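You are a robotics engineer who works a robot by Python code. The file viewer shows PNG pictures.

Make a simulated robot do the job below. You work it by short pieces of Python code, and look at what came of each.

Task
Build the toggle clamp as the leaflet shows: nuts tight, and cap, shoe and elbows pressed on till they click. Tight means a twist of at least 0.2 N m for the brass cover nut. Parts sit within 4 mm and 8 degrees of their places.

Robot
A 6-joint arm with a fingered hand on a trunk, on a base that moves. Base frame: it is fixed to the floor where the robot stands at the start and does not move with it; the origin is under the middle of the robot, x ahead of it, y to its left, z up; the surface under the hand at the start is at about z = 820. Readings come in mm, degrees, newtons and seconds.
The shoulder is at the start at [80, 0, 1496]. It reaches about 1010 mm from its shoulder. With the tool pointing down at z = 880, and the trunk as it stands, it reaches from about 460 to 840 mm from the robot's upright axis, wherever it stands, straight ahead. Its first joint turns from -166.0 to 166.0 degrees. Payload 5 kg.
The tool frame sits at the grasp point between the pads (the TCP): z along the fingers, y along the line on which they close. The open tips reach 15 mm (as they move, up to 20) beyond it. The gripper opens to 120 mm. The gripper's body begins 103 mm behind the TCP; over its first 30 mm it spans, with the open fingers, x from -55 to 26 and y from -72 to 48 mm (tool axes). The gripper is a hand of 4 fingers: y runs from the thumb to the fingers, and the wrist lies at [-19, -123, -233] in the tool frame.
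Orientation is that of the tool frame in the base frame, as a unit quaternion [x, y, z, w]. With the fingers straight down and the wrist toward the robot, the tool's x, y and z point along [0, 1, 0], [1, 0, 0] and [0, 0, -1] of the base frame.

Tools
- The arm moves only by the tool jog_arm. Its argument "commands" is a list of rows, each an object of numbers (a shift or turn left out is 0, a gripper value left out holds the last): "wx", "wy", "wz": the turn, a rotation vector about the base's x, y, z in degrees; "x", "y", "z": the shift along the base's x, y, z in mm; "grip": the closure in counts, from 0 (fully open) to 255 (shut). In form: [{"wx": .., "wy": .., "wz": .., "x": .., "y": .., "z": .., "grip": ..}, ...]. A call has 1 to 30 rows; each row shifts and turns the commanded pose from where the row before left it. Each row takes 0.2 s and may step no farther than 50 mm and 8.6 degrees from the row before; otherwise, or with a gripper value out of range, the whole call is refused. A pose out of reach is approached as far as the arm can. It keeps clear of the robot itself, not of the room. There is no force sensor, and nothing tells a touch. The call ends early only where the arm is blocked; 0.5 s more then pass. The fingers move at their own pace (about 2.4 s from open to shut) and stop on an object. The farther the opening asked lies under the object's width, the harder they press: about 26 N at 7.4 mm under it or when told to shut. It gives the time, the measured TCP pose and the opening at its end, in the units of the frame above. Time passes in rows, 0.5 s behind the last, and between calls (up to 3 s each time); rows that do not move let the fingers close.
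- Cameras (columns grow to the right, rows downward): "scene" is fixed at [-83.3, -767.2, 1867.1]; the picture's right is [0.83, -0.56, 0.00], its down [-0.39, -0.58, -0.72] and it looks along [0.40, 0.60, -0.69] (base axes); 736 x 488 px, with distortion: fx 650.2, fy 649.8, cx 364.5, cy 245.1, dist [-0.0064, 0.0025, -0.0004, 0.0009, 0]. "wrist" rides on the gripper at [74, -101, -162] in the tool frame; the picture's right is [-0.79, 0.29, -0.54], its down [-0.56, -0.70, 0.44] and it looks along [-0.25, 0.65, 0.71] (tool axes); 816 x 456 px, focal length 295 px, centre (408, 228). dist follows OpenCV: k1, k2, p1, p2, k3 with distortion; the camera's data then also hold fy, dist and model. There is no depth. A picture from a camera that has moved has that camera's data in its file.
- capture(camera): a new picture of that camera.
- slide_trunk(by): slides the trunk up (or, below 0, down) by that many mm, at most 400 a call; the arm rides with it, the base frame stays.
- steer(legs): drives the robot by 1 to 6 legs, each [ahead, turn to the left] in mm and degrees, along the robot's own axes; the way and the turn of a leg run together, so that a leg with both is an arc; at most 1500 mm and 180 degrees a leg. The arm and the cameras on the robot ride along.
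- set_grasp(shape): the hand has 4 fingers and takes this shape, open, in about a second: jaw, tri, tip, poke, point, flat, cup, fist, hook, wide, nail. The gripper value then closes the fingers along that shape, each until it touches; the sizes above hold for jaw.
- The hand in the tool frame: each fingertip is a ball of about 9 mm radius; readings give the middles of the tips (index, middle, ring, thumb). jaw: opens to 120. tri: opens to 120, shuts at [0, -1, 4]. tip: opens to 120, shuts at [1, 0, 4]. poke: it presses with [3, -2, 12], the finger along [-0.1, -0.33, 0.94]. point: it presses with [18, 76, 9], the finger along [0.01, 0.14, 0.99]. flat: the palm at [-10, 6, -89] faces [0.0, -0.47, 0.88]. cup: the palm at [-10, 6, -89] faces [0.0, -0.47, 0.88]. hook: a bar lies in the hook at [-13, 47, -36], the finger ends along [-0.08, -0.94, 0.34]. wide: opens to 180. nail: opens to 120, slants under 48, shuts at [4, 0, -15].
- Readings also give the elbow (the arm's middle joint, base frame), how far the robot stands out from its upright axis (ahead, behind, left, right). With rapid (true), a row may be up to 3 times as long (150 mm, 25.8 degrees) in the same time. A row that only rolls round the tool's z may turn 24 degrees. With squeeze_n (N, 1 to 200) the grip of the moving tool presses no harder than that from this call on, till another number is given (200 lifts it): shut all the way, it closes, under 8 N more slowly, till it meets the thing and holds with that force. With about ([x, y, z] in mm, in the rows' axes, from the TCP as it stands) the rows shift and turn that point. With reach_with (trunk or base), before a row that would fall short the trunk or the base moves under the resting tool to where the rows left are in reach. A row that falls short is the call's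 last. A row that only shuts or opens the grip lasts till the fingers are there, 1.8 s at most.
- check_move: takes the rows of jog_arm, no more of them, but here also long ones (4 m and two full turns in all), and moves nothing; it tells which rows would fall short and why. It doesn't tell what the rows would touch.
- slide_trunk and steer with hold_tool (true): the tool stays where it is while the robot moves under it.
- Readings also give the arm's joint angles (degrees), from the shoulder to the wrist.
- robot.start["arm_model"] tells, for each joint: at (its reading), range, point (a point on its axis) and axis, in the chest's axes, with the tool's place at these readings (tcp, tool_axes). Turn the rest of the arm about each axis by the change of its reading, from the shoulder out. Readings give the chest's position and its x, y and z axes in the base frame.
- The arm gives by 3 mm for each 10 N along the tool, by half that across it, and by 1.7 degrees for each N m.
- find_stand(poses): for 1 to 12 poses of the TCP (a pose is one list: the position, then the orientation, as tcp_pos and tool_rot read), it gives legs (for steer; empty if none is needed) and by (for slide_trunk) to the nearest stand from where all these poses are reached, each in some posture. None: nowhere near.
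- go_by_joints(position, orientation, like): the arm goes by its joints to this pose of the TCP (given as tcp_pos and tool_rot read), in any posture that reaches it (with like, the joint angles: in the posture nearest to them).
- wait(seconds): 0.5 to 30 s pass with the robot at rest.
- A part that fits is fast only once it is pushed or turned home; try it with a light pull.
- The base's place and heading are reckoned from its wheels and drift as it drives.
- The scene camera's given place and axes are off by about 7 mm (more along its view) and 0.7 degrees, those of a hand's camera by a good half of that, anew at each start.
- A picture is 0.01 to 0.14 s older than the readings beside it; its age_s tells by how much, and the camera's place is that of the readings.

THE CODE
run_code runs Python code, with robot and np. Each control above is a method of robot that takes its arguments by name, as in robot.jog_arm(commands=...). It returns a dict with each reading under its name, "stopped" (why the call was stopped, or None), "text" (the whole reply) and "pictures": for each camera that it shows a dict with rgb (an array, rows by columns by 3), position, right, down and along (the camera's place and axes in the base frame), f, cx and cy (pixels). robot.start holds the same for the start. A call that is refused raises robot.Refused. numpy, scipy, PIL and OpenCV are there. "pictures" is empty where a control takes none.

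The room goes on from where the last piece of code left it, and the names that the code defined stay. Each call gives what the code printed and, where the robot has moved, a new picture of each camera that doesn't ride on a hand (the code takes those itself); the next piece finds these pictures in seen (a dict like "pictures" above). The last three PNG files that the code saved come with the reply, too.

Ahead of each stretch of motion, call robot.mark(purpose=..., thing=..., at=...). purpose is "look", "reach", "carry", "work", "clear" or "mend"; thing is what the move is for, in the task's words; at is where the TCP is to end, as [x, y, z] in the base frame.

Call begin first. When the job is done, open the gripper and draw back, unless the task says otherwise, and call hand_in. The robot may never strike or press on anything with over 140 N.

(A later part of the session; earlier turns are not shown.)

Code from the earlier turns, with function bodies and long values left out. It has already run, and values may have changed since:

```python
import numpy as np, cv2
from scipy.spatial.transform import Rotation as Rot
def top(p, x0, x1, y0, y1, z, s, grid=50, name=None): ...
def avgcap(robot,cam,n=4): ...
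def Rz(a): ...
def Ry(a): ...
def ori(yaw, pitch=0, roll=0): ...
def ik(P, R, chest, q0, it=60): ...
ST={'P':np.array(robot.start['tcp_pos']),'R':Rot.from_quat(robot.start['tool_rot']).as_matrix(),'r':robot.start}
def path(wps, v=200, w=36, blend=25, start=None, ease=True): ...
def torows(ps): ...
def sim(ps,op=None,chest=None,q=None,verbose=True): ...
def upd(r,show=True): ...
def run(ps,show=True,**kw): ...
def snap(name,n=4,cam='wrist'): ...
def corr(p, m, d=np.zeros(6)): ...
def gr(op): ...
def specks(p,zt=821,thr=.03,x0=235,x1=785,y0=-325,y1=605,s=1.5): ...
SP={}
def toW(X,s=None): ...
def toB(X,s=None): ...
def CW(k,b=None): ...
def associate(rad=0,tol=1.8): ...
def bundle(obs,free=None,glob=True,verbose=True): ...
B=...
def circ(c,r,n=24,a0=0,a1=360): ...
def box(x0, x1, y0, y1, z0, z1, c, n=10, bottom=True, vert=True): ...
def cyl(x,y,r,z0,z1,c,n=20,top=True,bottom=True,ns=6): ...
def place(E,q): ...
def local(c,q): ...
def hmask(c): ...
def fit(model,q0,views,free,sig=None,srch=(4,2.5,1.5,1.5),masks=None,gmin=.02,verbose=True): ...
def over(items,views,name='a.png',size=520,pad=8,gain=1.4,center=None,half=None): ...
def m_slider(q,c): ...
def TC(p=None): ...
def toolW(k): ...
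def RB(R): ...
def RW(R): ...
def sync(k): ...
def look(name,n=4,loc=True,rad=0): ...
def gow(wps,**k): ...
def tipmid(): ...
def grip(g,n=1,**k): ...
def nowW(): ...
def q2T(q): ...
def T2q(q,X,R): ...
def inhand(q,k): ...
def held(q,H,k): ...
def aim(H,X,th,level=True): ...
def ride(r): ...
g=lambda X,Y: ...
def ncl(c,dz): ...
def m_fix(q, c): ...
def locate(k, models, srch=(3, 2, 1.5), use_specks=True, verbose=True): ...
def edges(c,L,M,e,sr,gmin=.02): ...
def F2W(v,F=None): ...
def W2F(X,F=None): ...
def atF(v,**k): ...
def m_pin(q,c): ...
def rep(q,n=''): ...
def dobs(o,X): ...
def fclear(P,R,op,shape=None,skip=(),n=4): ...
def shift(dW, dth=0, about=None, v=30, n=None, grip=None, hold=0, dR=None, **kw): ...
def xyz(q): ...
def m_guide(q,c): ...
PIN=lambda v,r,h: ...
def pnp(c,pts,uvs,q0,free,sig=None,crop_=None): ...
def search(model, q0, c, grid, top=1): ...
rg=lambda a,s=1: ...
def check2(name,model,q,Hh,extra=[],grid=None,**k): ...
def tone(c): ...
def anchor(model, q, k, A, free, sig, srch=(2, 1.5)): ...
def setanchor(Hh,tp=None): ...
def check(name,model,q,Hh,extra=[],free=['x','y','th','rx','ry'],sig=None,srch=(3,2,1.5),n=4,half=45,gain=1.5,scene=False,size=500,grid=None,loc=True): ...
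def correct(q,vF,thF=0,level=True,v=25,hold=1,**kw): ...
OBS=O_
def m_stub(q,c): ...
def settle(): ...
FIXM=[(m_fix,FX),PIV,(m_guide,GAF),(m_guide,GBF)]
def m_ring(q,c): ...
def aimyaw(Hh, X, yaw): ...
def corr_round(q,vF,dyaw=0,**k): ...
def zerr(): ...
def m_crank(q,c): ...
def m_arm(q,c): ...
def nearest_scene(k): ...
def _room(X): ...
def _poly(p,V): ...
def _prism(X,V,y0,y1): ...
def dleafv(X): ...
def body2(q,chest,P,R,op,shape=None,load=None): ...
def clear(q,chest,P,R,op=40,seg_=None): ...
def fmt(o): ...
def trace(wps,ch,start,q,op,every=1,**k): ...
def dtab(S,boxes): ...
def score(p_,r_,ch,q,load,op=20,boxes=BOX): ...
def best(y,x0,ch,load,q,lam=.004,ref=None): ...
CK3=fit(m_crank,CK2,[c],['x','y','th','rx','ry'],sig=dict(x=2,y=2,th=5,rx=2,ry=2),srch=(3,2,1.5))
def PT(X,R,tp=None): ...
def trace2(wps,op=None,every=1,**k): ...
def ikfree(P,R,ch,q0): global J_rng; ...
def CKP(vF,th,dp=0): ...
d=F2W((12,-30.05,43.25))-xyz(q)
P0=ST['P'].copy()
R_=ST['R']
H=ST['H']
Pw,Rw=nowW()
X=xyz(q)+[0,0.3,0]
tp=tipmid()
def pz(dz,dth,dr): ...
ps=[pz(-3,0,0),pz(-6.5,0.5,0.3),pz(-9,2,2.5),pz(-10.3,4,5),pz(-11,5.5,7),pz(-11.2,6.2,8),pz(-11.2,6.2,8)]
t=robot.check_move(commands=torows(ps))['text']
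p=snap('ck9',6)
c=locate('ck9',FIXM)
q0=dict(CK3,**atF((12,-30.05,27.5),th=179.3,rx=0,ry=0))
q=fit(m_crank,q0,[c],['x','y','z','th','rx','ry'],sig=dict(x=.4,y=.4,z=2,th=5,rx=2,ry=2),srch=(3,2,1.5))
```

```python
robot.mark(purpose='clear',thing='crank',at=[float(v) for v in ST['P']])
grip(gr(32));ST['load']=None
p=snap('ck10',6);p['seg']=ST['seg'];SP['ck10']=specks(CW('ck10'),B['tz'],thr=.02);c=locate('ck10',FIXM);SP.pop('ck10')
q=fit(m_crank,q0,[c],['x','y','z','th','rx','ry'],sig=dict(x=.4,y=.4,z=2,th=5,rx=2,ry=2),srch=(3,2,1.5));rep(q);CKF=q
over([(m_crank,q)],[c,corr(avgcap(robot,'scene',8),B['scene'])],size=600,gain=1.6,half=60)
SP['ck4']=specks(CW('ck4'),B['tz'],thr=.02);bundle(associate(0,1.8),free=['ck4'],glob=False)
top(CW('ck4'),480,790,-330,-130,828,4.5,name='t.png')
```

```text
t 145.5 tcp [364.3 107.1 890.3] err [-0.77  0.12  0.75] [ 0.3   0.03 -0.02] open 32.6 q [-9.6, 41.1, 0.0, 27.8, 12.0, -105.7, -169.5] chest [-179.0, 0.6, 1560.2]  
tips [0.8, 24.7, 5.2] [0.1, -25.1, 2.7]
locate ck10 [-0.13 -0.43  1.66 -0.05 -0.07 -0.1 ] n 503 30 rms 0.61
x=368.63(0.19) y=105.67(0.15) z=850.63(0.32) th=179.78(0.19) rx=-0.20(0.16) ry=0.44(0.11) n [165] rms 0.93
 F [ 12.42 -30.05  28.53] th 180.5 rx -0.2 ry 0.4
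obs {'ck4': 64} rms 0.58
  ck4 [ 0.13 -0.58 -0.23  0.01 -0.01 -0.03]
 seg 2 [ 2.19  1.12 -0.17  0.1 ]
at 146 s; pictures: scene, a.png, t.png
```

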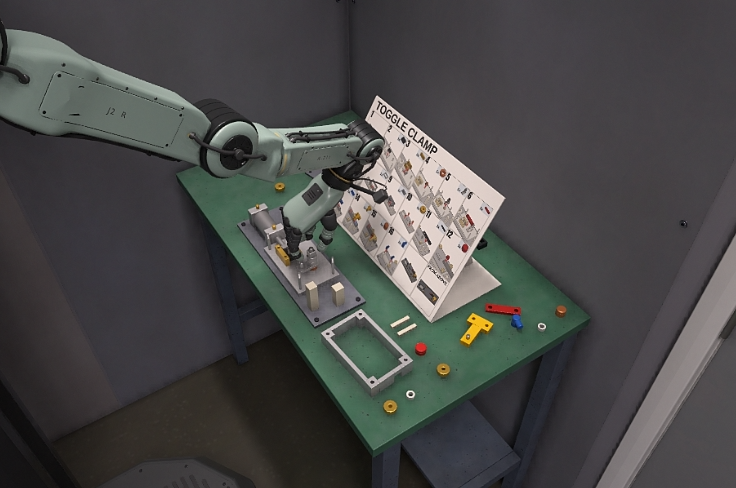

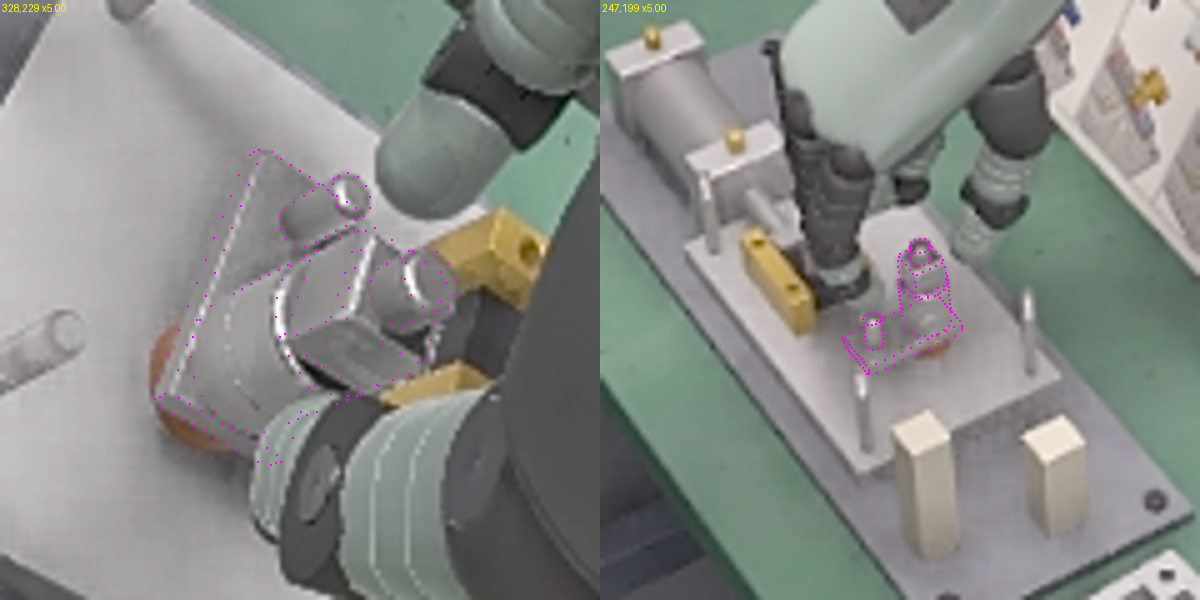

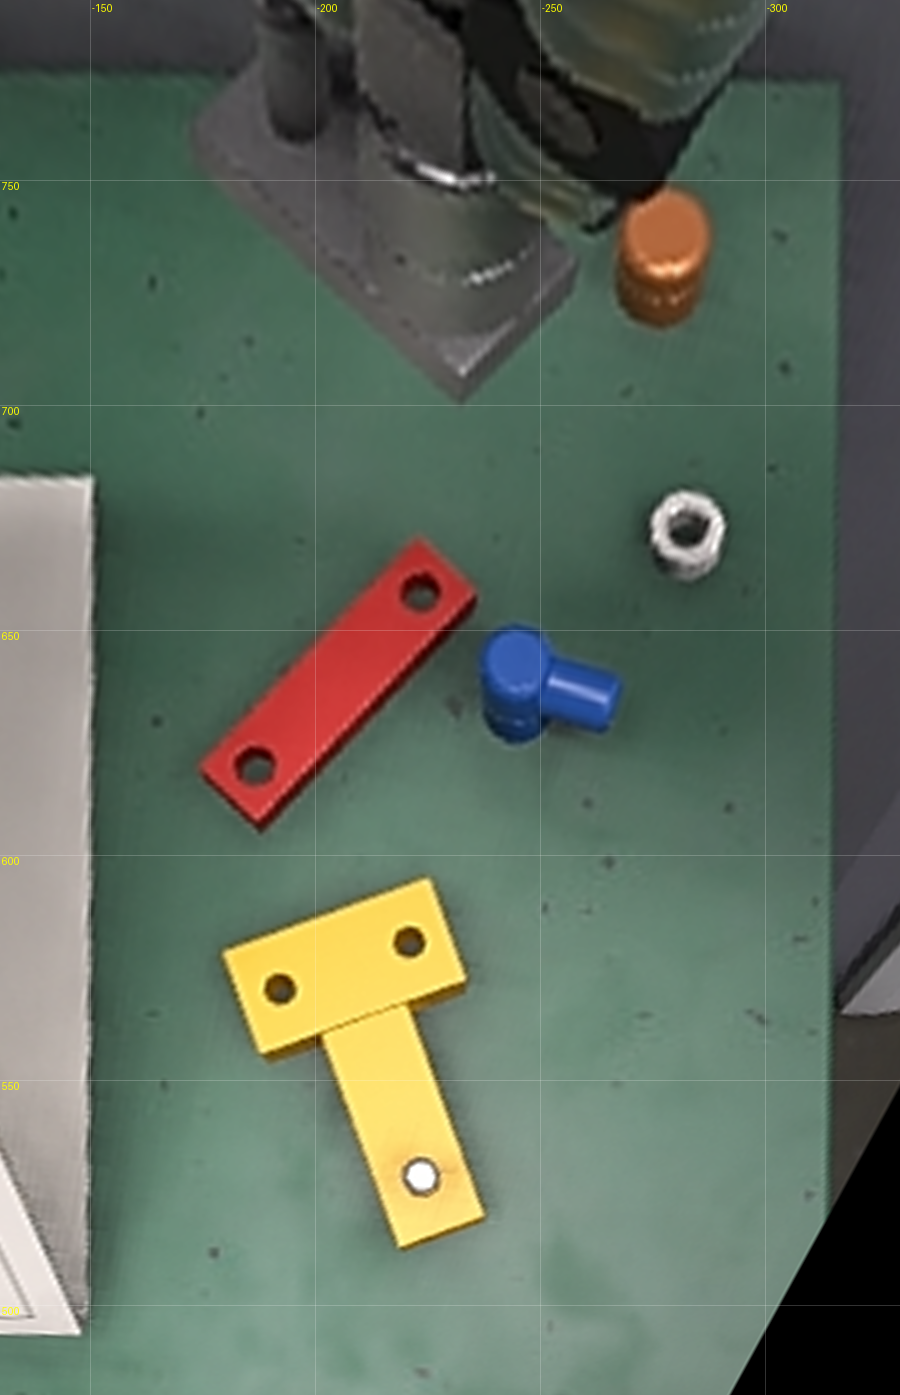

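```python
S=corr(avgcap(robot,'scene',10),B['scene']);c4=CW('ck4');c5=CW('ck5');tz=B['tz']
def m_link(q,c): return np.r_[box(-q['L']/2,q['L']/2,-q['W']/2,q['W']/2,0,q['H'],c,n=14,vert=False),circ((-q['e'],0,q['H']),q['r'],14),circ((q['e'],0,q['H']),q['r'],14)]
LK=fit(m_link,dict(x=639,y=-205,z=tz,th=-43.5,L=70,W=18,H=6,e=26.5,r=4.3),[c4,S],['x','y','th','L','W','H','e','r'],srch=(3,2,1.5,1.2))
R1=fit(m_ring,dict(x=670,y=-282.5,z=tz,R=8,H=9,r=4.3),[c4,S],['x','y','R','H','r'],srch=(3,2,1.5,1.2))
R2=fit(m_ring,dict(x=358,y=-262,z=tz,R=8,H=9,r=4.3),[c5,S],['x','y','R','H','r'],srch=(4,3,2,1.5,1.2))
over([(m_link,LK),(m_ring,R1)],[c4,S],size=600);over([(m_ring,R2)],[c5,S],name='b.png',size=400)
NP=np.array([3.3,-.4,-5.8])
def NPP(X,yaw,pitch=-1.5,roll=0):
    R=ori(yaw,pitch,roll);return (np.array(X,float)-R@NP,R)
def feas(P,R,bx,tzs,op=28,shape='nail',by=0.,q0=None):
    old=ST['shape'];ST['shape']=shape
    for t in tzs:
        ch=np.array([bx,by,t,0.]);az=np.degrees(np.arctan2(P[1]-by,P[0]-bx));yw=np.degrees(np.arctan2(R[1,1],R[0,1]));yw=yw+360 if yw<-150 else yw
        q,e=ik(toB(P),RB(R),ch,np.array([-az,20,0,70,np.clip((yw-az)*.5,-30,30),-70,-(yw-az)*.9]) if q0 is None else q0,it=150);o=clear(q,ch,toB(P),RB(R),op)
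        print(' base',bx,'trunk',t,q.round(0),'e%.0f'%e,fmt(o),'table %.0f(%s)'%o['table'])
    ST['shape']=old
print('link');
for bx in(-179,-130): feas(*NPP((639,-205,tz-1),46.5),bx,(1400,1300,1250,1200,1150))
print('ring');feas(*NPP((670,-282,tz-1),-15),-179,(1300,1250,1200,1150))
print('place');
for z in (58,43):
  for bx in (-179,-155,-130): feas(*NPP(F2W((-14,-3.6,z)),179.3),bx,(1560,1520))
```

```text
x=638.70(0.11) y=-205.14(0.07) th=-43.64(0.15) L=70.77(0.14) W=17.85(0.14) H=6.92(0.23) e=26.54(0.11) r=4.35(0.08) n [112, 110] rms 0.47
x=671.87(0.13) y=-282.53(0.07) R=7.82(0.06) H=7.63(0.24) r=4.45(0.10) n [63, 61] rms 0.46
x=359.17(0.10) y=-261.35(0.06) R=7.83(0.05) H=7.48(0.27) r=4.40(0.09) n [63, 57] rms 0.46
link
 base -179 trunk 1400 [ 25.  50.   0.  30.  35. -68. -79.] e57 leaf 12(fing) wall 75(hand) table 67(hand)
 base -179 trunk 1300 [ 25.  70.   0.   2.  39. -64. -86.] e28 leaf 12(fing) wall 75(hand) table 67(hand)
 base -179 trunk 1250 [ 25.  73.   0.   3.  39. -67. -84.] e14 leaf 12(fing) wall 75(hand) table 67(hand)
 base -179 trunk 1200 [ 25.  71.   0.  16.  37. -76. -77.] e0 leaf 12(fing) wall 75(hand) table 67(hand)
 base -179 trunk 1150 [ 25.  68.   0.  30.  36. -85. -71.] e0 leaf 12(fing) wall 75(hand) table 67(hand)
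 base -130 trunk 1400 [ 27.  49.   0.  30.  38. -70. -83.] e23 leaf 12(fing) wall 75(hand) table 67(hand)
 base -130 trunk 1300 [ 27.  54.   0.  35.  37. -79. -78.] e0 leaf 12(fing) wall 75(hand) table 67(hand)
 base -130 trunk 1250 [ 27.  53.   0.  45.  37. -86. -72.] e0 leaf 12(fing) wall 75(hand) table 67(hand)
 base -130 trunk 1200 [ 27.  54.   0.  51.  37. -92. -68.] e0 leaf 12(fing) wall 75(hand) table 67(hand)
 base -130 trunk 1150 [ 27.  56.   0.  55.  37. -97. -64.] e0 leaf 12(fing) wall 75(hand) table 67(hand)
ring
 base -179 trunk 1300 [ 23.  54.   0.  34.   6. -50. -10.] e0 leaf 17(cam) wall 40(fing) table 67(hand)
 base -179 trunk 1250 [ 23.  53.   0.  44.   6. -59.  -9.] e0 leaf 17(cam) wall 40(fing) table 67(hand)
 base -179 trunk 1200 [ 23.  54.   0.  50.   5. -67.  -8.] e0 leaf 17(cam) wall 40(fing) table 67(hand)
 base -179 trunk 1150 [ 23.  57.   0.  55.   5. -73.  -8.] e0 leaf 17(cam) wall 40(fing) table 67(hand)
place
 base -179 trunk 1560 [ -15.   40.    0.   26.   10. -104. -165.] e0 leaf 117(fing) wall 272(wrist) table 126(hand)
 base -179 trunk 1520 [ -15.   35.    0.   44.   11. -115. -163.] e6 leaf 117(fing) wall 272(wrist) table 126(hand)
 base -155 trunk 1560 [ -16.   32.    0.   41.   11. -111. -163.] e0 leaf 117(fing) wall 272(wrist) table 126(hand)
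 base -155 trunk 1520 [ -16.   29.    0.   54.   12. -115. -161.] e28 leaf 117(fing) wall 271(wrist) table 126(hand)
 base -130 trunk 1560 [ -17.   27.    0.   51.   12. -114. -161.] e0 leaf 117(fing) wall 272(wrist) table 126(hand)
 base -130 trunk 1520 [ -16.   25.    0.   61.   13. -115. -159.] e45 leaf 117(fing) wall 270(wrist) table 126(hand)
 base -179 trunk 1560 [ -15.   43.    0.   19.   10.  -99. -166.] e3 leaf 110(fing) wall 276(wrist) table 111(hand)
 base -179 trunk 1520 [ -15.   36.    0.   39.   11. -112. -163.] e0 leaf 110(fing) wall 272(wrist) table 111(hand)
 base -155 trunk 1560 [ -16.   34.    0.   35.   11. -106. -164.] e0 leaf 110(fing) wall 272(wrist) table 111(hand)
 base -155 trunk 1520 [ -16.   30.    0.   49.   11. -115. -162.] e9 leaf 110(fing) wall 272(wrist) table 111(hand)
 base -130 trunk 1560 [ -17.   28.    0.   46.   11. -111. -162.] e0 leaf 110(fing) wall 272(wrist) table 111(hand)
 base -130 trunk 1520 [ -16.   25.    0.   58.   12. -115. -160.] e27 leaf 110(fing) wall 271(wrist) table 111(hand)
at 146 s; pictures: a.png, b.png
```

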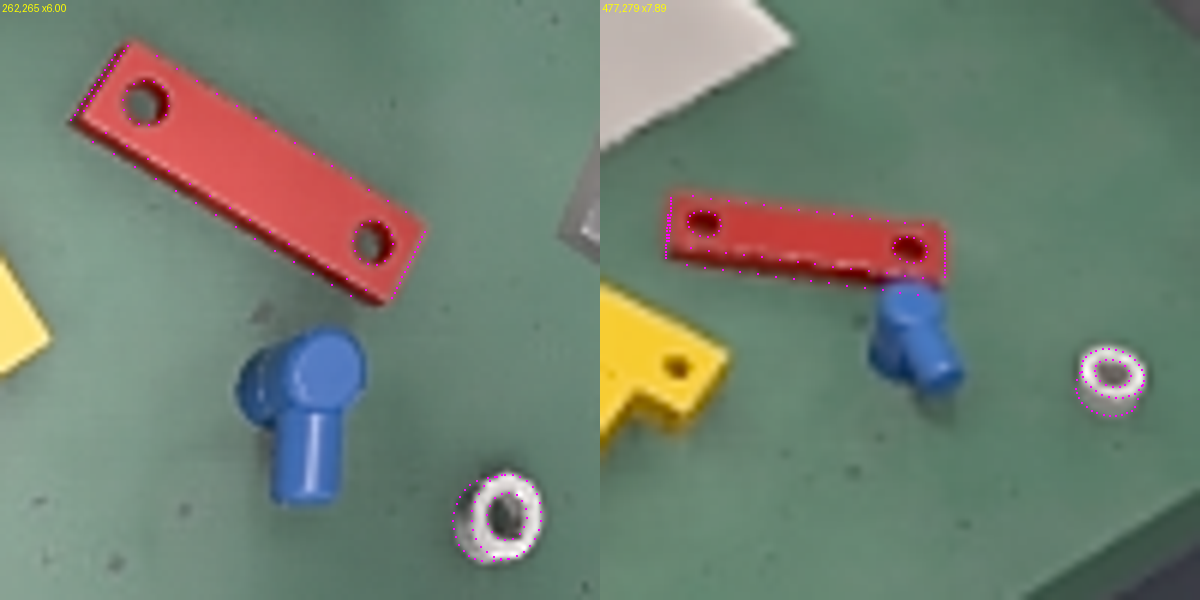

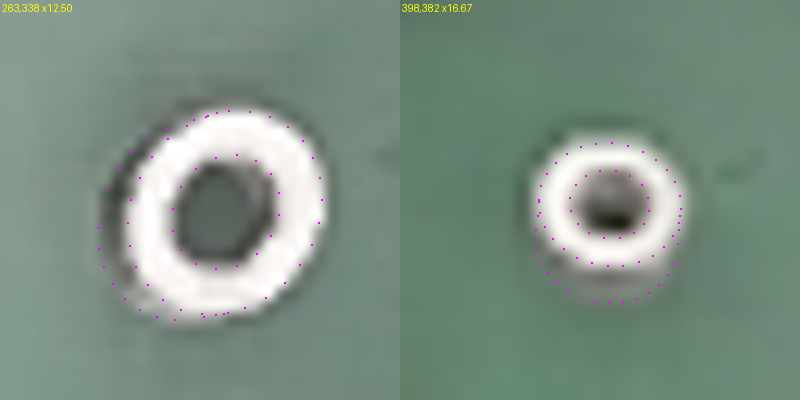

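```python
OBS['crank']=('c',12,-30,10.6,71);OBS['cranktop']=('c',12,-30,4.3,78.3);OBS['cplate']=('b',-23,23,-41,-19,34);OBS['cpin']=('c',-14,-30.2,4,49)
wps=[PT(F2W((12,-30,78)),ori(168,3,-4)),PT(F2W((12,-30,96)),ori(152,9,-4)),PT(F2W((25,-130,135)),ori(105,9,-3)),PT((490,-235,985),ori(48,0,0))]
ps=trace2(wps,v=[60,90,200,220],w=40,every=2)
for p_,r_,g in ps[:9]:print(fclear(toW(p_),RW(r_),32,n=2))
print(robot.check_move(commands=torows(ps)[:30])['text'][:200])
feas(*wps[-1],-179,(1560,1450,1350,1250,1170),op=120)
```

```text
0 [367. 106. 893.] [  -9.   39.    0.   34.   13. -108. -167.] e0 leaf 107(fing) wall 254(wrist) 
2 [367. 106. 911.] [  -8.   29.    0.   56.   17. -112. -153.] e0 leaf 121(fing) wall 280(wrist) 
4 [369.  96. 926.] [  -6.   24.    0.   68.   21. -111. -139.] e0 leaf 131(fing) wall 302(wrist) 
6 [373.  64. 939.] [  -0.   22.    0.   73.   24. -111. -127.] e0 leaf 137(fing) wall 311(hand) 
8 [377.  32. 952.] [   5.   20.    0.   78.   27. -109. -116.] e0 leaf 145(fing) wall 323(hand) 
10 [387.  -8. 963.] [  10.   20.    0.   80.   29. -107. -106.] e0 leaf 143(fing) wall 331(hand) 
12 [415. -70. 970.] [  18.   24.    0.   75.   32. -103. -100.] e0 leaf 115(fing) wall 314(hand) 
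14 [ 445. -135.  978.] [ 25.  29.   0.  67.  34. -97. -94.] e0 leaf 87(fing) wall 275(hand) 
16 [ 474. -199.  985.] [ 31.  34.   0.  58.  36. -89. -87.] e0 leaf 75(fing) wall 242(hand) 
18 [ 491. -235.  990.] [ 33.  38.   0.  52.  37. -84. -83.] e0 leaf 78(fing) wall 224(hand) 
[(3.7, 'thb2', 'crank'), (9.0, 'idx2', 'cpin')]
[(5.9, 'thb2', 'crank'), (10.4, 'thb2', 'cranktop')]
[(9.5, 'idx2', 'crank'), (12.1, 'idx2', 'cranktop')]
[(13.8, 'idx2', 'cranktop'), (13.9, 'idx2', 'crank')]
[(14.5, 'idx2', 'cranktop'), (17.7, 'idx2', 'crank')]
[(18.9, 'idx2', 'cranktop'), (23.3, 'idx2', 'crank')]
[(28.4, 'idx2', 'cranktop'), (31.7, 'idx2', 'crank')]
[(40.9, 'idx2', 'cranktop'), (42.9, 'idx2', 'crank')]
[(50.7, 'idx2', 'stud+1-1'), (55.2, 'idx2', 'cranktop')]
every row is in reach
fingertips at the last pose, as now bent (base frame): [[505.0, -216.0, 985.0], [493.0, -247.0, 1048.0], [508.0, -263.0, 1056.0], [471.0, -254.0, 987.0]]
 base -179 trunk 1560 [ 33.  38.   0.  52.  37. -84. -83.] e0 leaf 34(fing) wall 222(fing) table 240(hand)
 base -179 trunk 1450 [ 33.  39.   0.  69.  37. -99. -72.] e0 leaf 34(fing) wall 222(fing) table 240(hand)
 base -179 trunk 1350 [  33.   44.    0.   77.   39. -109.  -64.] e0 leaf 34(fing) wall 222(fing) table 213(upper)
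 base -179 trunk 1250 [  33.   51.    0.   81.   42. -115.  -56.] e15 leaf 34(fing) wall 222(fing) table 151(upper)
 base -179 trunk 1170 [  33.   59.    0.   80.   45. -115.  -50.] e46 leaf 34(fing) wall 222(fing) table 115(upper)
at 146 s; pictures: scene
```

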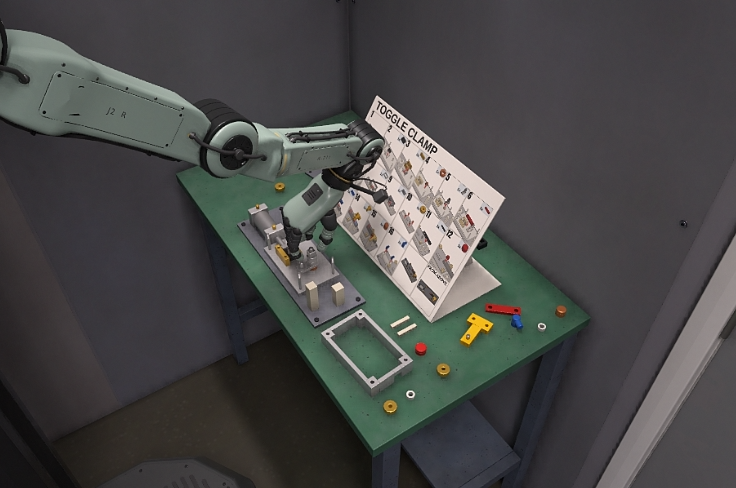

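```python
for X,pt in(((535,-232,985),5),((520,-235,965),8),((545,-228,1000),0)):
    print(X,pt);feas(*PT(X,ori(48,pt,0)),-179,(1560,1350,1250,1180),op=120)
feas(*NPP((639,-205,tz+25),46.5),-179,(1180,))
feas(*NPP((639,-205,tz-1),46.5),-179,(1180,))
```

```text
(535, -232, 985) 5
 base -179 trunk 1560 [ 29.  49.   0.  33.  32. -76. -83.] e0 leaf -0(fing) wall 174(hand) table 238(hand)
 base -179 trunk 1350 [  29.   50.    0.   65.   32. -105.  -65.] e0 leaf -0(fing) wall 174(hand) table 238(hand)
 base -179 trunk 1250 [  29.   57.    0.   69.   34. -114.  -59.] e0 leaf -0(fing) wall 174(hand) table 184(upper)
 base -179 trunk 1180 [  29.   64.    0.   68.   36. -115.  -56.] e20 leaf -0(fing) wall 174(hand) table 155(upper)
(520, -235, 965) 8
 base -179 trunk 1560 [ 29.  47.   0.  34.  29. -75. -83.] e0 leaf 3(fing) wall 185(hand) table 216(hand)
 base -179 trunk 1350 [  29.   48.    0.   67.   29. -106.  -66.] e0 leaf 3(fing) wall 185(hand) table 216(hand)
 base -179 trunk 1250 [  29.   55.    0.   71.   31. -115.  -60.] e1 leaf 3(fing) wall 185(hand) table 169(upper)
 base -179 trunk 1180 [  29.   61.    0.   71.   33. -115.  -57.] e31 leaf 3(fing) wall 185(hand) table 138(upper)
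(545, -228, 1000) 0
 base -179 trunk 1560 [ 30.  49.   0.  33.  37. -77. -85.] e0 leaf -3(fing) wall 167(fing) table 256(hand)
 base -179 trunk 1350 [  30.   51.    0.   65.   37. -104.  -65.] e0 leaf -3(fing) wall 167(fing) table 247(upper)
 base -179 trunk 1250 [  30.   58.    0.   68.   39. -112.  -58.] e0 leaf -3(fing) wall 167(fing) table 189(upper)
 base -179 trunk 1180 [  30.   65.    0.   67.   41. -115.  -54.] e6 leaf -3(fing) wall 167(fing) table 160(upper)
 base -179 trunk 1180 [ 25.  68.   0.  29.  36. -85. -71.] e0 leaf 30(fing) wall 75(hand) table 93(hand)
 base -179 trunk 1180 [ 25.  68.   0.  24.  37. -81. -74.] e0 leaf 12(fing) wall 75(hand) table 67(hand)
at 146 s; pictures: none, as the robot has not moved
```

```python
for X,pt in(((490,-255,925),0),((505,-255,950),0),((530,-262,985),-3)):
    print(X,pt);feas(*PT(X,ori(46,pt,0)),-179,(1560,1250,1185),op=120)
```

```text
(490, -255, 925) 0
 base -179 trunk 1560 [ 35.  44.   0.  29.  39. -71. -93.] e0 leaf 28(fing) wall 220(fing) table 180(hand)
 base -179 trunk 1250 [  35.   47.    0.   77.   40. -112.  -61.] e0 leaf 28(fing) wall 220(fing) table 134(upper)
 base -179 trunk 1185 [  35.   52.    0.   79.   42. -115.  -56.] e11 leaf 28(fing) wall 220(fing) table 96(upper)
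(505, -255, 950) 0
 base -179 trunk 1560 [ 34.  45.   0.  31.  38. -73. -90.] e0 leaf 27(fing) wall 205(fing) table 206(hand)
 base -179 trunk 1250 [  34.   51.    0.   75.   40. -112.  -60.] e0 leaf 27(fing) wall 205(fing) table 150(upper)
 base -179 trunk 1185 [  34.   56.    0.   75.   42. -115.  -56.] e10 leaf 27(fing) wall 205(fing) table 115(upper)
(530, -262, 985) -3
 base -179 trunk 1560 [ 34.  51.   0.  25.  41. -73. -92.] e0 leaf 35(fing) wall 180(fing) table 242(hand)
 base -179 trunk 1250 [  34.   56.    0.   68.   42. -110.  -60.] e0 leaf 35(fing) wall 180(fing) table 179(upper)
 base -179 trunk 1185 [  34.   62.    0.   68.   44. -114.  -56.] e0 leaf 35(fing) wall 180(fing) table 148(upper)
at 146 s; pictures: none, as the robot has not moved
```

```python
wps=[PT(F2W((12,-30,78)),ori(168,3,-4)),PT(F2W((12,-30,96)),ori(152,9,-4)),PT(F2W((28,-135,135)),ori(105,9,-3)),PT((527,-262,977),ori(44,-4,0))]
robot.mark(purpose='clear',thing='crank',at=[float(v) for v in toB(wps[1][0])])
ps=path([(toB(w[0]),RB(w[1])) for w in wps],v=[60,90,200,220],w=40);sim(ps)
print(robot.check_move(commands=torows(ps)[:30])['text'][:100])
robot.mark(purpose='reach',thing='red link',at=[float(v) for v in toB(NPP((639,-205,tz-1),46.5)[0])])
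gow(wps,v=[60,90,200,220],w=40)
upd(robot.set_grasp(shape='nail'));ST['shape']='nail'
r=robot.slide_trunk(by=-372,hold_tool=True);upd(r);print(r['text'][:300])
```

```text
sim rows 19 ikerr 0.0 {'leaf': (57, 'fing', 15), 'wall': (192, 'hand', 18), 'table': (144, 'hand', 0), 'q2': (45, 'col', 8)} q [ 34.69  49.17   0.    27.07  42.47 -72.27 -90.72]
every row is in reach
fingertips at the last pose, as now bent (base frame): [[543.0, -243.0, 978.0]
sim rows 19 ikerr 0.0 {'leaf': (57, 'fing', 15), 'wall': (192, 'hand', 18), 'table': (144, 'hand', 0), 'q2': (45, 'col', 8)} q [ 34.69  49.17   0.    27.07  42.47 -72.27 -90.72]
t 150.0 tcp [ 524.1 -260.3  980.3] err [-1.17  1.59 -0.92] [-0.01 -0.29  0.09] open 32.7 q [34.7, 48.4, 0.0, 28.7, 42.4, -72.9, -90.3] chest [-179.0, 0.5, 1560.2]  
t 150.9 tcp [ 524.  -260.2  980. ] err [-1.27  1.69 -1.22] [-0.08 -0.14  0.09] open 115.1 q [34.7, 48.3, 0.0, 28.8, 42.4, -72.9, -90.3] chest [-179.0, 0.4, 1560.2]  
t 156.9 tcp [ 523.8 -260.4  980.5] err [-1.47  1.49 -0.72] [-0.08 -0.14  0.09] open 114.9 q [34.7, 59.2, 0.0, 71.5, 44.5, -113.1, -54.2] chest [-177.8, 1.1, 1188.9]  
t: 156.9
tcp_pos: [523.8, -260.4, 980.5]
tool_rot: [0.39, 0.92, 0.032, 0.015]
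opening: 114.9
shape: nail
fingertips: [[0.5, 68.0, 2.7], [-12.3, -5.0, -55.6], [-33.1, -8.1, -64.7], [-0.4, -69.5, 2.4]]
joint angles: [34.7, 59.2, 0.0, 71.5, 44.5, -113.1, -54.2]
elbow: [206.2, -208.4, 1012.5]
trunk trav
at 157 s; pictures: scene
```

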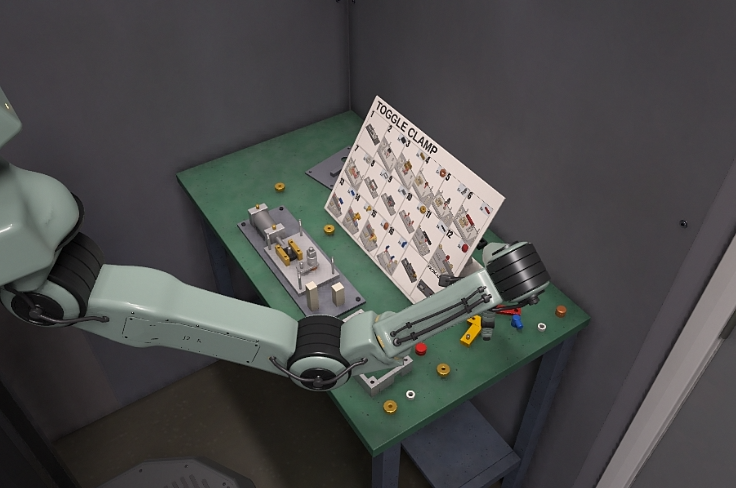

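```python
ST['seg']=4;B['seg'][4]=np.array(B['seg'][3]).copy()
c=look('lk1',6,rad=6);c=look('lk1',6,rad=3)
LK=fit(m_link,LK,[c,c4],['x','y','th','L','W','H','e','r'],srch=(3,2,1.5,1.2))
def m_elbow(q,c):
    o=[cyl(0,0,q['R'],0,q['H'],c,n=20)]
    return np.concatenate(o)
EL=fit(m_elbow,dict(x=632,y=-244.5,z=tz,R=8,H=26),[c,c4],['x','y','R','H'],srch=(4,3,2,1.5,1.2))
over([(m_link,LK),(m_elbow,EL)],[c,c4],size=600)
yaw=LK['th']+90;Xl=xyz(LK)
wps=[NPP((590,-238,900),45,-2)+(gr(28),),NPP((Xl[0]-4,Xl[1]-1,tz+48),yaw)+(gr(28),),NPP((Xl[0],Xl[1],tz+30),yaw)+(gr(28),)]
ps=trace2(wps,v=[90,70,40],op=60)
```

```text
obs {'lk1': 75} rms 0.58
  lk1 [ 0.08 -0.07 -0.1  -0.01 -0.06  0.04]
 seg 4 [1.44 0.56 0.12 0.07]
obs {'lk1': 73} rms 0.58
  lk1 [ 0.08 -0.07 -0.09 -0.   -0.06  0.04]
 seg 4 [1.42 0.53 0.11 0.08]
x=638.62(0.11) y=-205.05(0.06) th=-43.61(0.13) L=70.76(0.13) W=17.86(0.13) H=7.10(0.19) e=26.55(0.10) r=4.30(0.07) n [106, 112] rms 0.46
x=634.34(0.16) y=-244.40(0.08) R=7.09(0.07) H=23.11(0.32) n [40, 34] rms 0.73
0 [ 530. -260.  977.] [  35.   59.    0.   70.   44. -112.  -55.] e0 leaf 56(fing) wall 189(hand) 
1 [ 539. -257.  965.] [  34.   59.    0.   68.   43. -111.  -56.] e0 leaf 48(fing) wall 179(hand) 
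2 [ 549. -254.  952.] [  33.   59.    0.   66.   42. -109.  -57.] e0 leaf 43(fing) wall 169(hand) 
3 [ 560. -250.  938.] [  32.   59.    0.   63.   41. -107.  -59.] e0 leaf 41(fing) wall 158(hand) 
4 [ 570. -247.  924.] [  31.   60.    0.   60.   40. -104.  -60.] e0 leaf 44(fing) wall 148(hand) 
5 [ 580. -244.  911.] [  31.   60.    0.   57.   39. -102.  -62.] e0 leaf 49(fing) wall 137(hand) 
6 [ 591. -240.  898.] [ 30.  61.   0.  53.  38. -99. -63.] e0 leaf 50(hand) wall 126(hand) 
7 [ 601. -234.  889.] [ 29.  62.   0.  50.  38. -97. -64.] e0 leaf 48(hand) wall 116(hand) 
8 [ 611. -227.  882.] [ 28.  63.   0.  47.  37. -95. -65.] e0 leaf 47(hand) wall 106(hand) 
9 [ 620. -220.  876.] [ 27.  64.   0.  43.  37. -93. -66.] e0 leaf 48(hand) wall 97(hand) 
10 [ 629. -214.  870.] [ 26.  65.   0.  39.  36. -90. -68.] e0 leaf 50(hand) wall 87(hand) 
11 [ 637. -209.  862.] [ 26.  67.   0.  35.  36. -88. -69.] e0 leaf 47(fing) wall 80(hand) 
12 [ 639. -207.  855.] [ 26.  67.   0.  32.  36. -86. -70.] e0 leaf 40(fing) wall 77(hand) 
13 [ 641. -207.  849.] [ 25.  68.   0.  30.  36. -85. -71.] e0 leaf 33(fing) wall 76(hand) 
14 [ 641. -207.  846.] [ 25.  68.   0.  29.  36. -85. -71.] e0 leaf 31(fing) wall 75(hand)
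at 157 s; pictures: a.png
```

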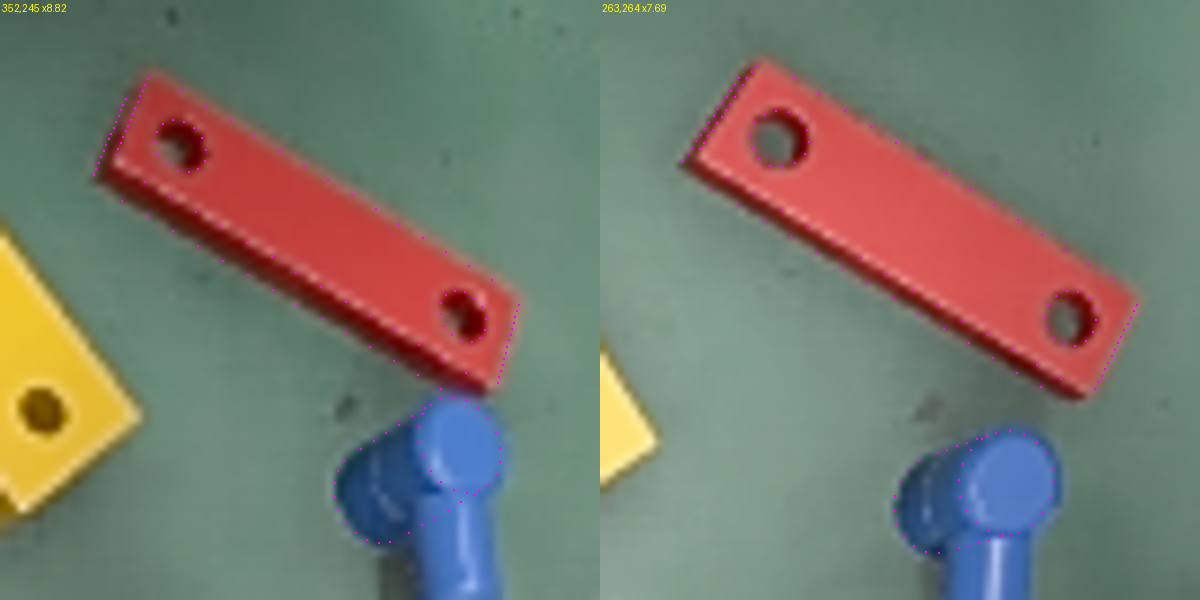

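```python
robot.mark(purpose='reach',thing='red link',at=[float(v) for v in toB(NPP((Xl[0],Xl[1],tz-1.2),yaw)[0])])
gow(wps,v=[90,70,40],op=60,hold=2)
c=look('lk2',6)
LK2=fit(m_link,LK,[c],['x','y','th'],srch=(3,2,1.5,1.2));P,R=toolW('lk2');print('nail point',P+R@NP,Rot.from_matrix(R@ori(yaw,-1.5).T).as_rotvec()*57.3,ST['r']['fingertips'])
over([(m_link,LK2),(m_elbow,EL)],[c],size=800,half=110)
```

```text
sim rows 17 ikerr 0.0 {'leaf': (31, 'fing', 16), 'wall': (75, 'hand', 14), 'table': (98, 'hand', 16), 'q2': (84, 'col', 0)} q [ 25.43  67.8    0.    29.49  36.42 -84.62 -71.14]
t 160.3 tcp [ 638.9 -207.   846.3] err [-0.66  0.78  0.16] [-0.09  0.14  0.26] open 27.9 q [25.2, 67.9, 0.0, 29.4, 36.2, -84.7, -71.1] chest [-177.8, 1.2, 1189.1]  
obs {'lk2': 2} rms 0.58
  lk2 [-0.44 -0.14 -0.35  0.02 -0.08  0.  ]
 seg 4 [1.41 0.53 0.12 0.08]
x=639.97(0.07) y=-205.59(0.07) th=-43.37(0.24) n [69] rms 0.50
nail point [ 639.31 -205.73  853.08] [-0.26  0.17  0.18] [[4.3, 23.1, -15.2], [-12.3, -5.0, -55.6], [-33.1, -8.1, -64.7], [3.0, -24.5, -16.7]]
at 160 s; pictures: scene, a.png
```

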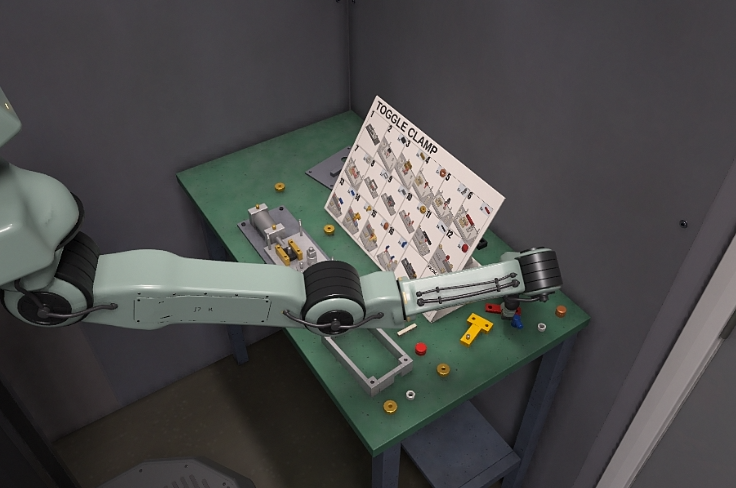

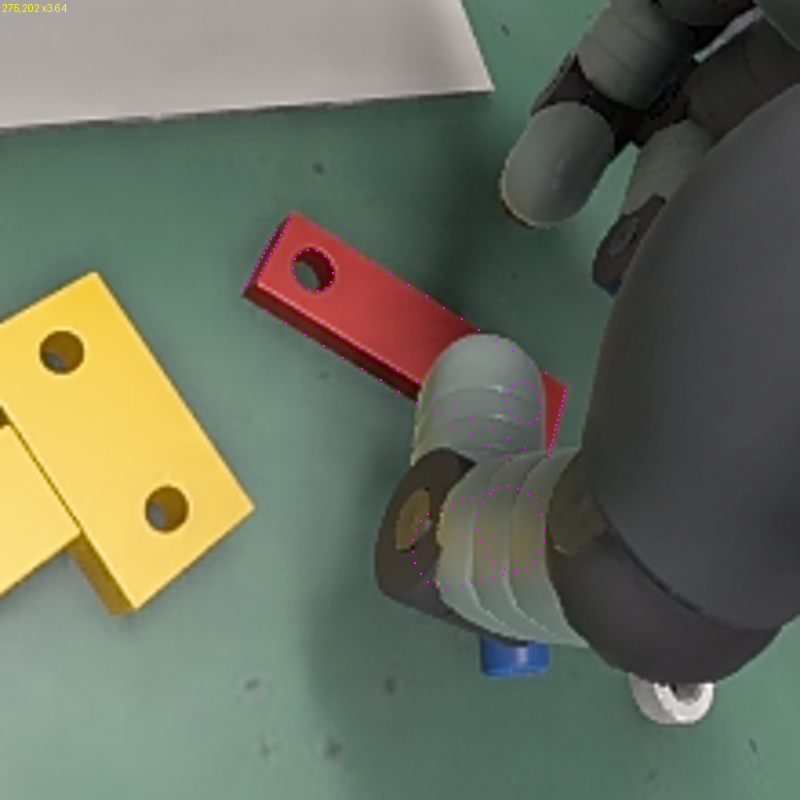

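```python
P0=ST['P'].copy();R_=ST['R'];d=np.array([0.3,0.2,0])
run([(P0+d+[0,0,-z],R_,None) for z in (6,14,22,27.5,30.5,31.6,31.6)]);print(zerr())
c=look('lk3',6)
LK3=fit(m_link,LK,[c],['x','y','th'],srch=(3,2,1.5,1.2));P,R=toolW('lk3');print('nail point',P+R@NP,ST['r']['fingertips'])
over([(m_link,LK3),(m_elbow,EL)],[c,corr(avgcap(robot,'scene',8),B['scene'])],size=700,half=70,gain=1.7)
```

```text
t 161.8 tcp [ 640.4 -206.2  814.4] err [ 0.54  1.38 -0.14] [-0.09  0.14  0.26] open 27.9 q [25.2, 68.7, 0.0, 22.4, 36.7, -79.6, -74.8] chest [-177.8, 1.1, 1189.1]  
-0.13742831271474643
obs {'lk3': 26} rms 0.63
  lk3 [ 1.08  0.8  -0.64 -0.08  0.    0.01]
 seg 4 [ 1.23  0.77 -0.07  0.08]
x=638.79(0.07) y=-204.92(0.07) th=-43.51(0.24) n [66] rms 0.40
nail point [ 638.85 -204.2   820.79] [[4.3, 23.1, -15.2], [-12.3, -5.0, -55.6], [-33.1, -8.1, -64.7], [3.0, -24.5, -16.7]]
at 162 s; pictures: scene, a.png
```

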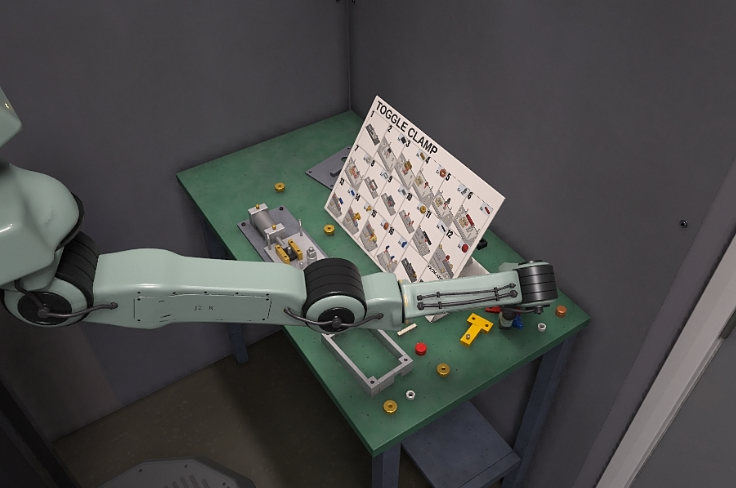

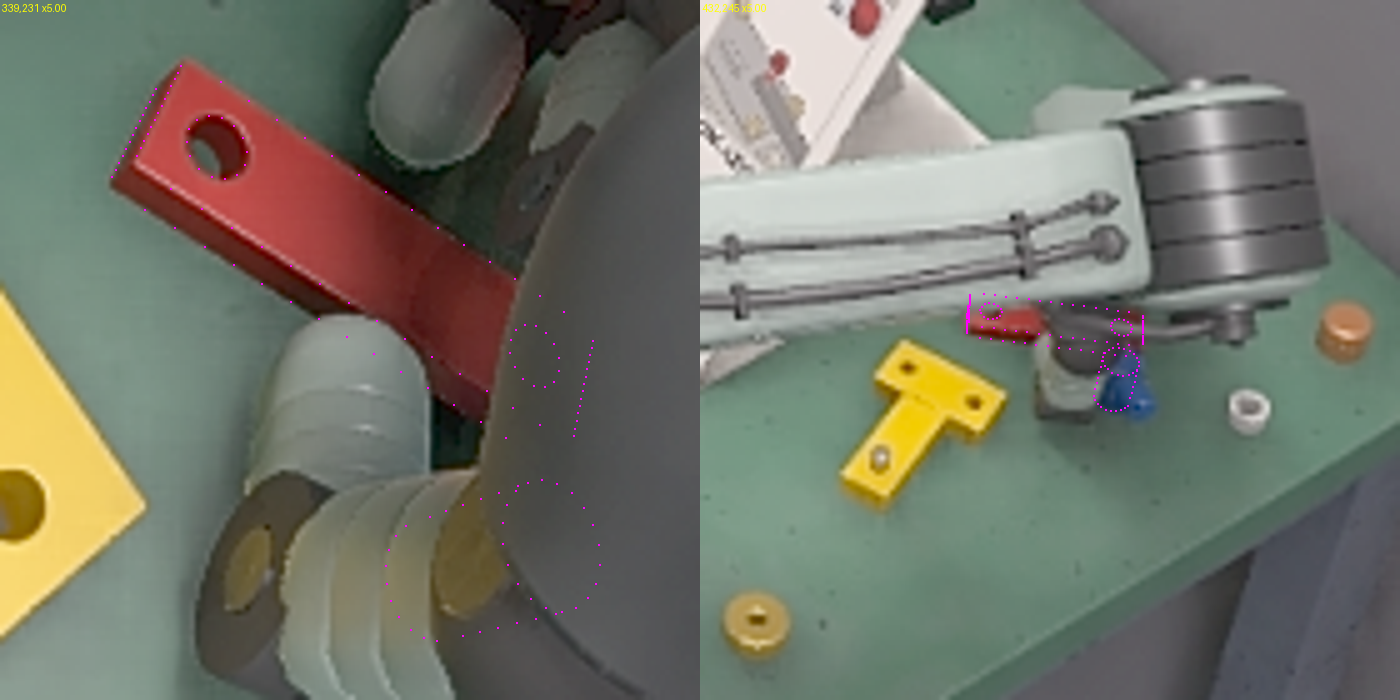

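```python
grip(255,squeeze_n=7)
c=look('lk4',6)
LK4=fit(m_link,LK3,[c],['x','y','th','rx','ry'],sig=dict(x=2,y=2,th=5,rx=3,ry=1),srch=(3,2,1.5,1.2));H=inhand(LK4,'lk4');print(H[0]);setanchor(H,NP)
over([(m_link,LK4)],[c],size=600,half=70,gain=1.7,name='b.png')
robot.mark(purpose='carry',thing='red link',at=[float(v) for v in toB(F2W((-14,-3.6,38)))])
P0=ST['P'].copy();R_=ST['R']
run([(P0+[0,0,z],R_,None) for z in (4,12,22,32)])
q=check('lk5',m_link,LK4,H,loc=False,half=70,size=600,gain=1.7);print(ST['r']['fingertips'])
```

```text
t 163.3 tcp [ 640.2 -206.3  814.7] err [0.34 1.28 0.16] [-0.09  0.14  0.26] open 12.6 q [25.2, 68.8, 0.0, 22.2, 36.7, -79.5, -74.9] chest [-178.1, 1.3, 1189.1]  
tips [6.2, 14.3, -14.8] [3.2, -18.6, -16.2]
obs {'lk4': 20} rms 0.65
  lk4 [ 1.02  0.84 -0.57 -0.09  0.02  0.  ]
 seg 4 [ 1.24  0.79 -0.09  0.08]
x=637.91(0.14) y=-204.88(0.12) th=-41.70(0.37) rx=0.54(0.64) ry=0.65(0.46) n [61] rms 0.37
[ 3.6  -1.41 -6.91]
anchor (array([ 0.35,  1.01, -1.1 ]), np.float64(-5.8))
t 164.6 tcp [ 638.8 -208.8  846.7] err [-1.06 -1.22  0.16] [-0.19  0.18  0.26] open 10.6 q [25.3, 67.7, 0.0, 29.8, 36.2, -84.8, -71.0] chest [-177.7, 1.1, 1189.1]  
held F [ 284.64 -338.2    31.98] th -41.0 rx 0.6 ry 0.7
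x=636.21(0.21) y=-206.71(0.17) th=-42.11(0.54) rx=0.27(0.70) ry=-0.56(0.72) n [53] rms 0.52
seen F [ 283.67 -339.24   31.95] th -41.4 rx 0.3 ry -0.5
inhand [ 3.61 -2.82 -6.91]
[[4.8, 12.5, -13.3], [-10.2, -2.1, -69.4], [-33.4, -5.1, -77.0], [3.8, -18.9, -15.6]]
at 165 s; pictures: scene, b.png, a.png
```

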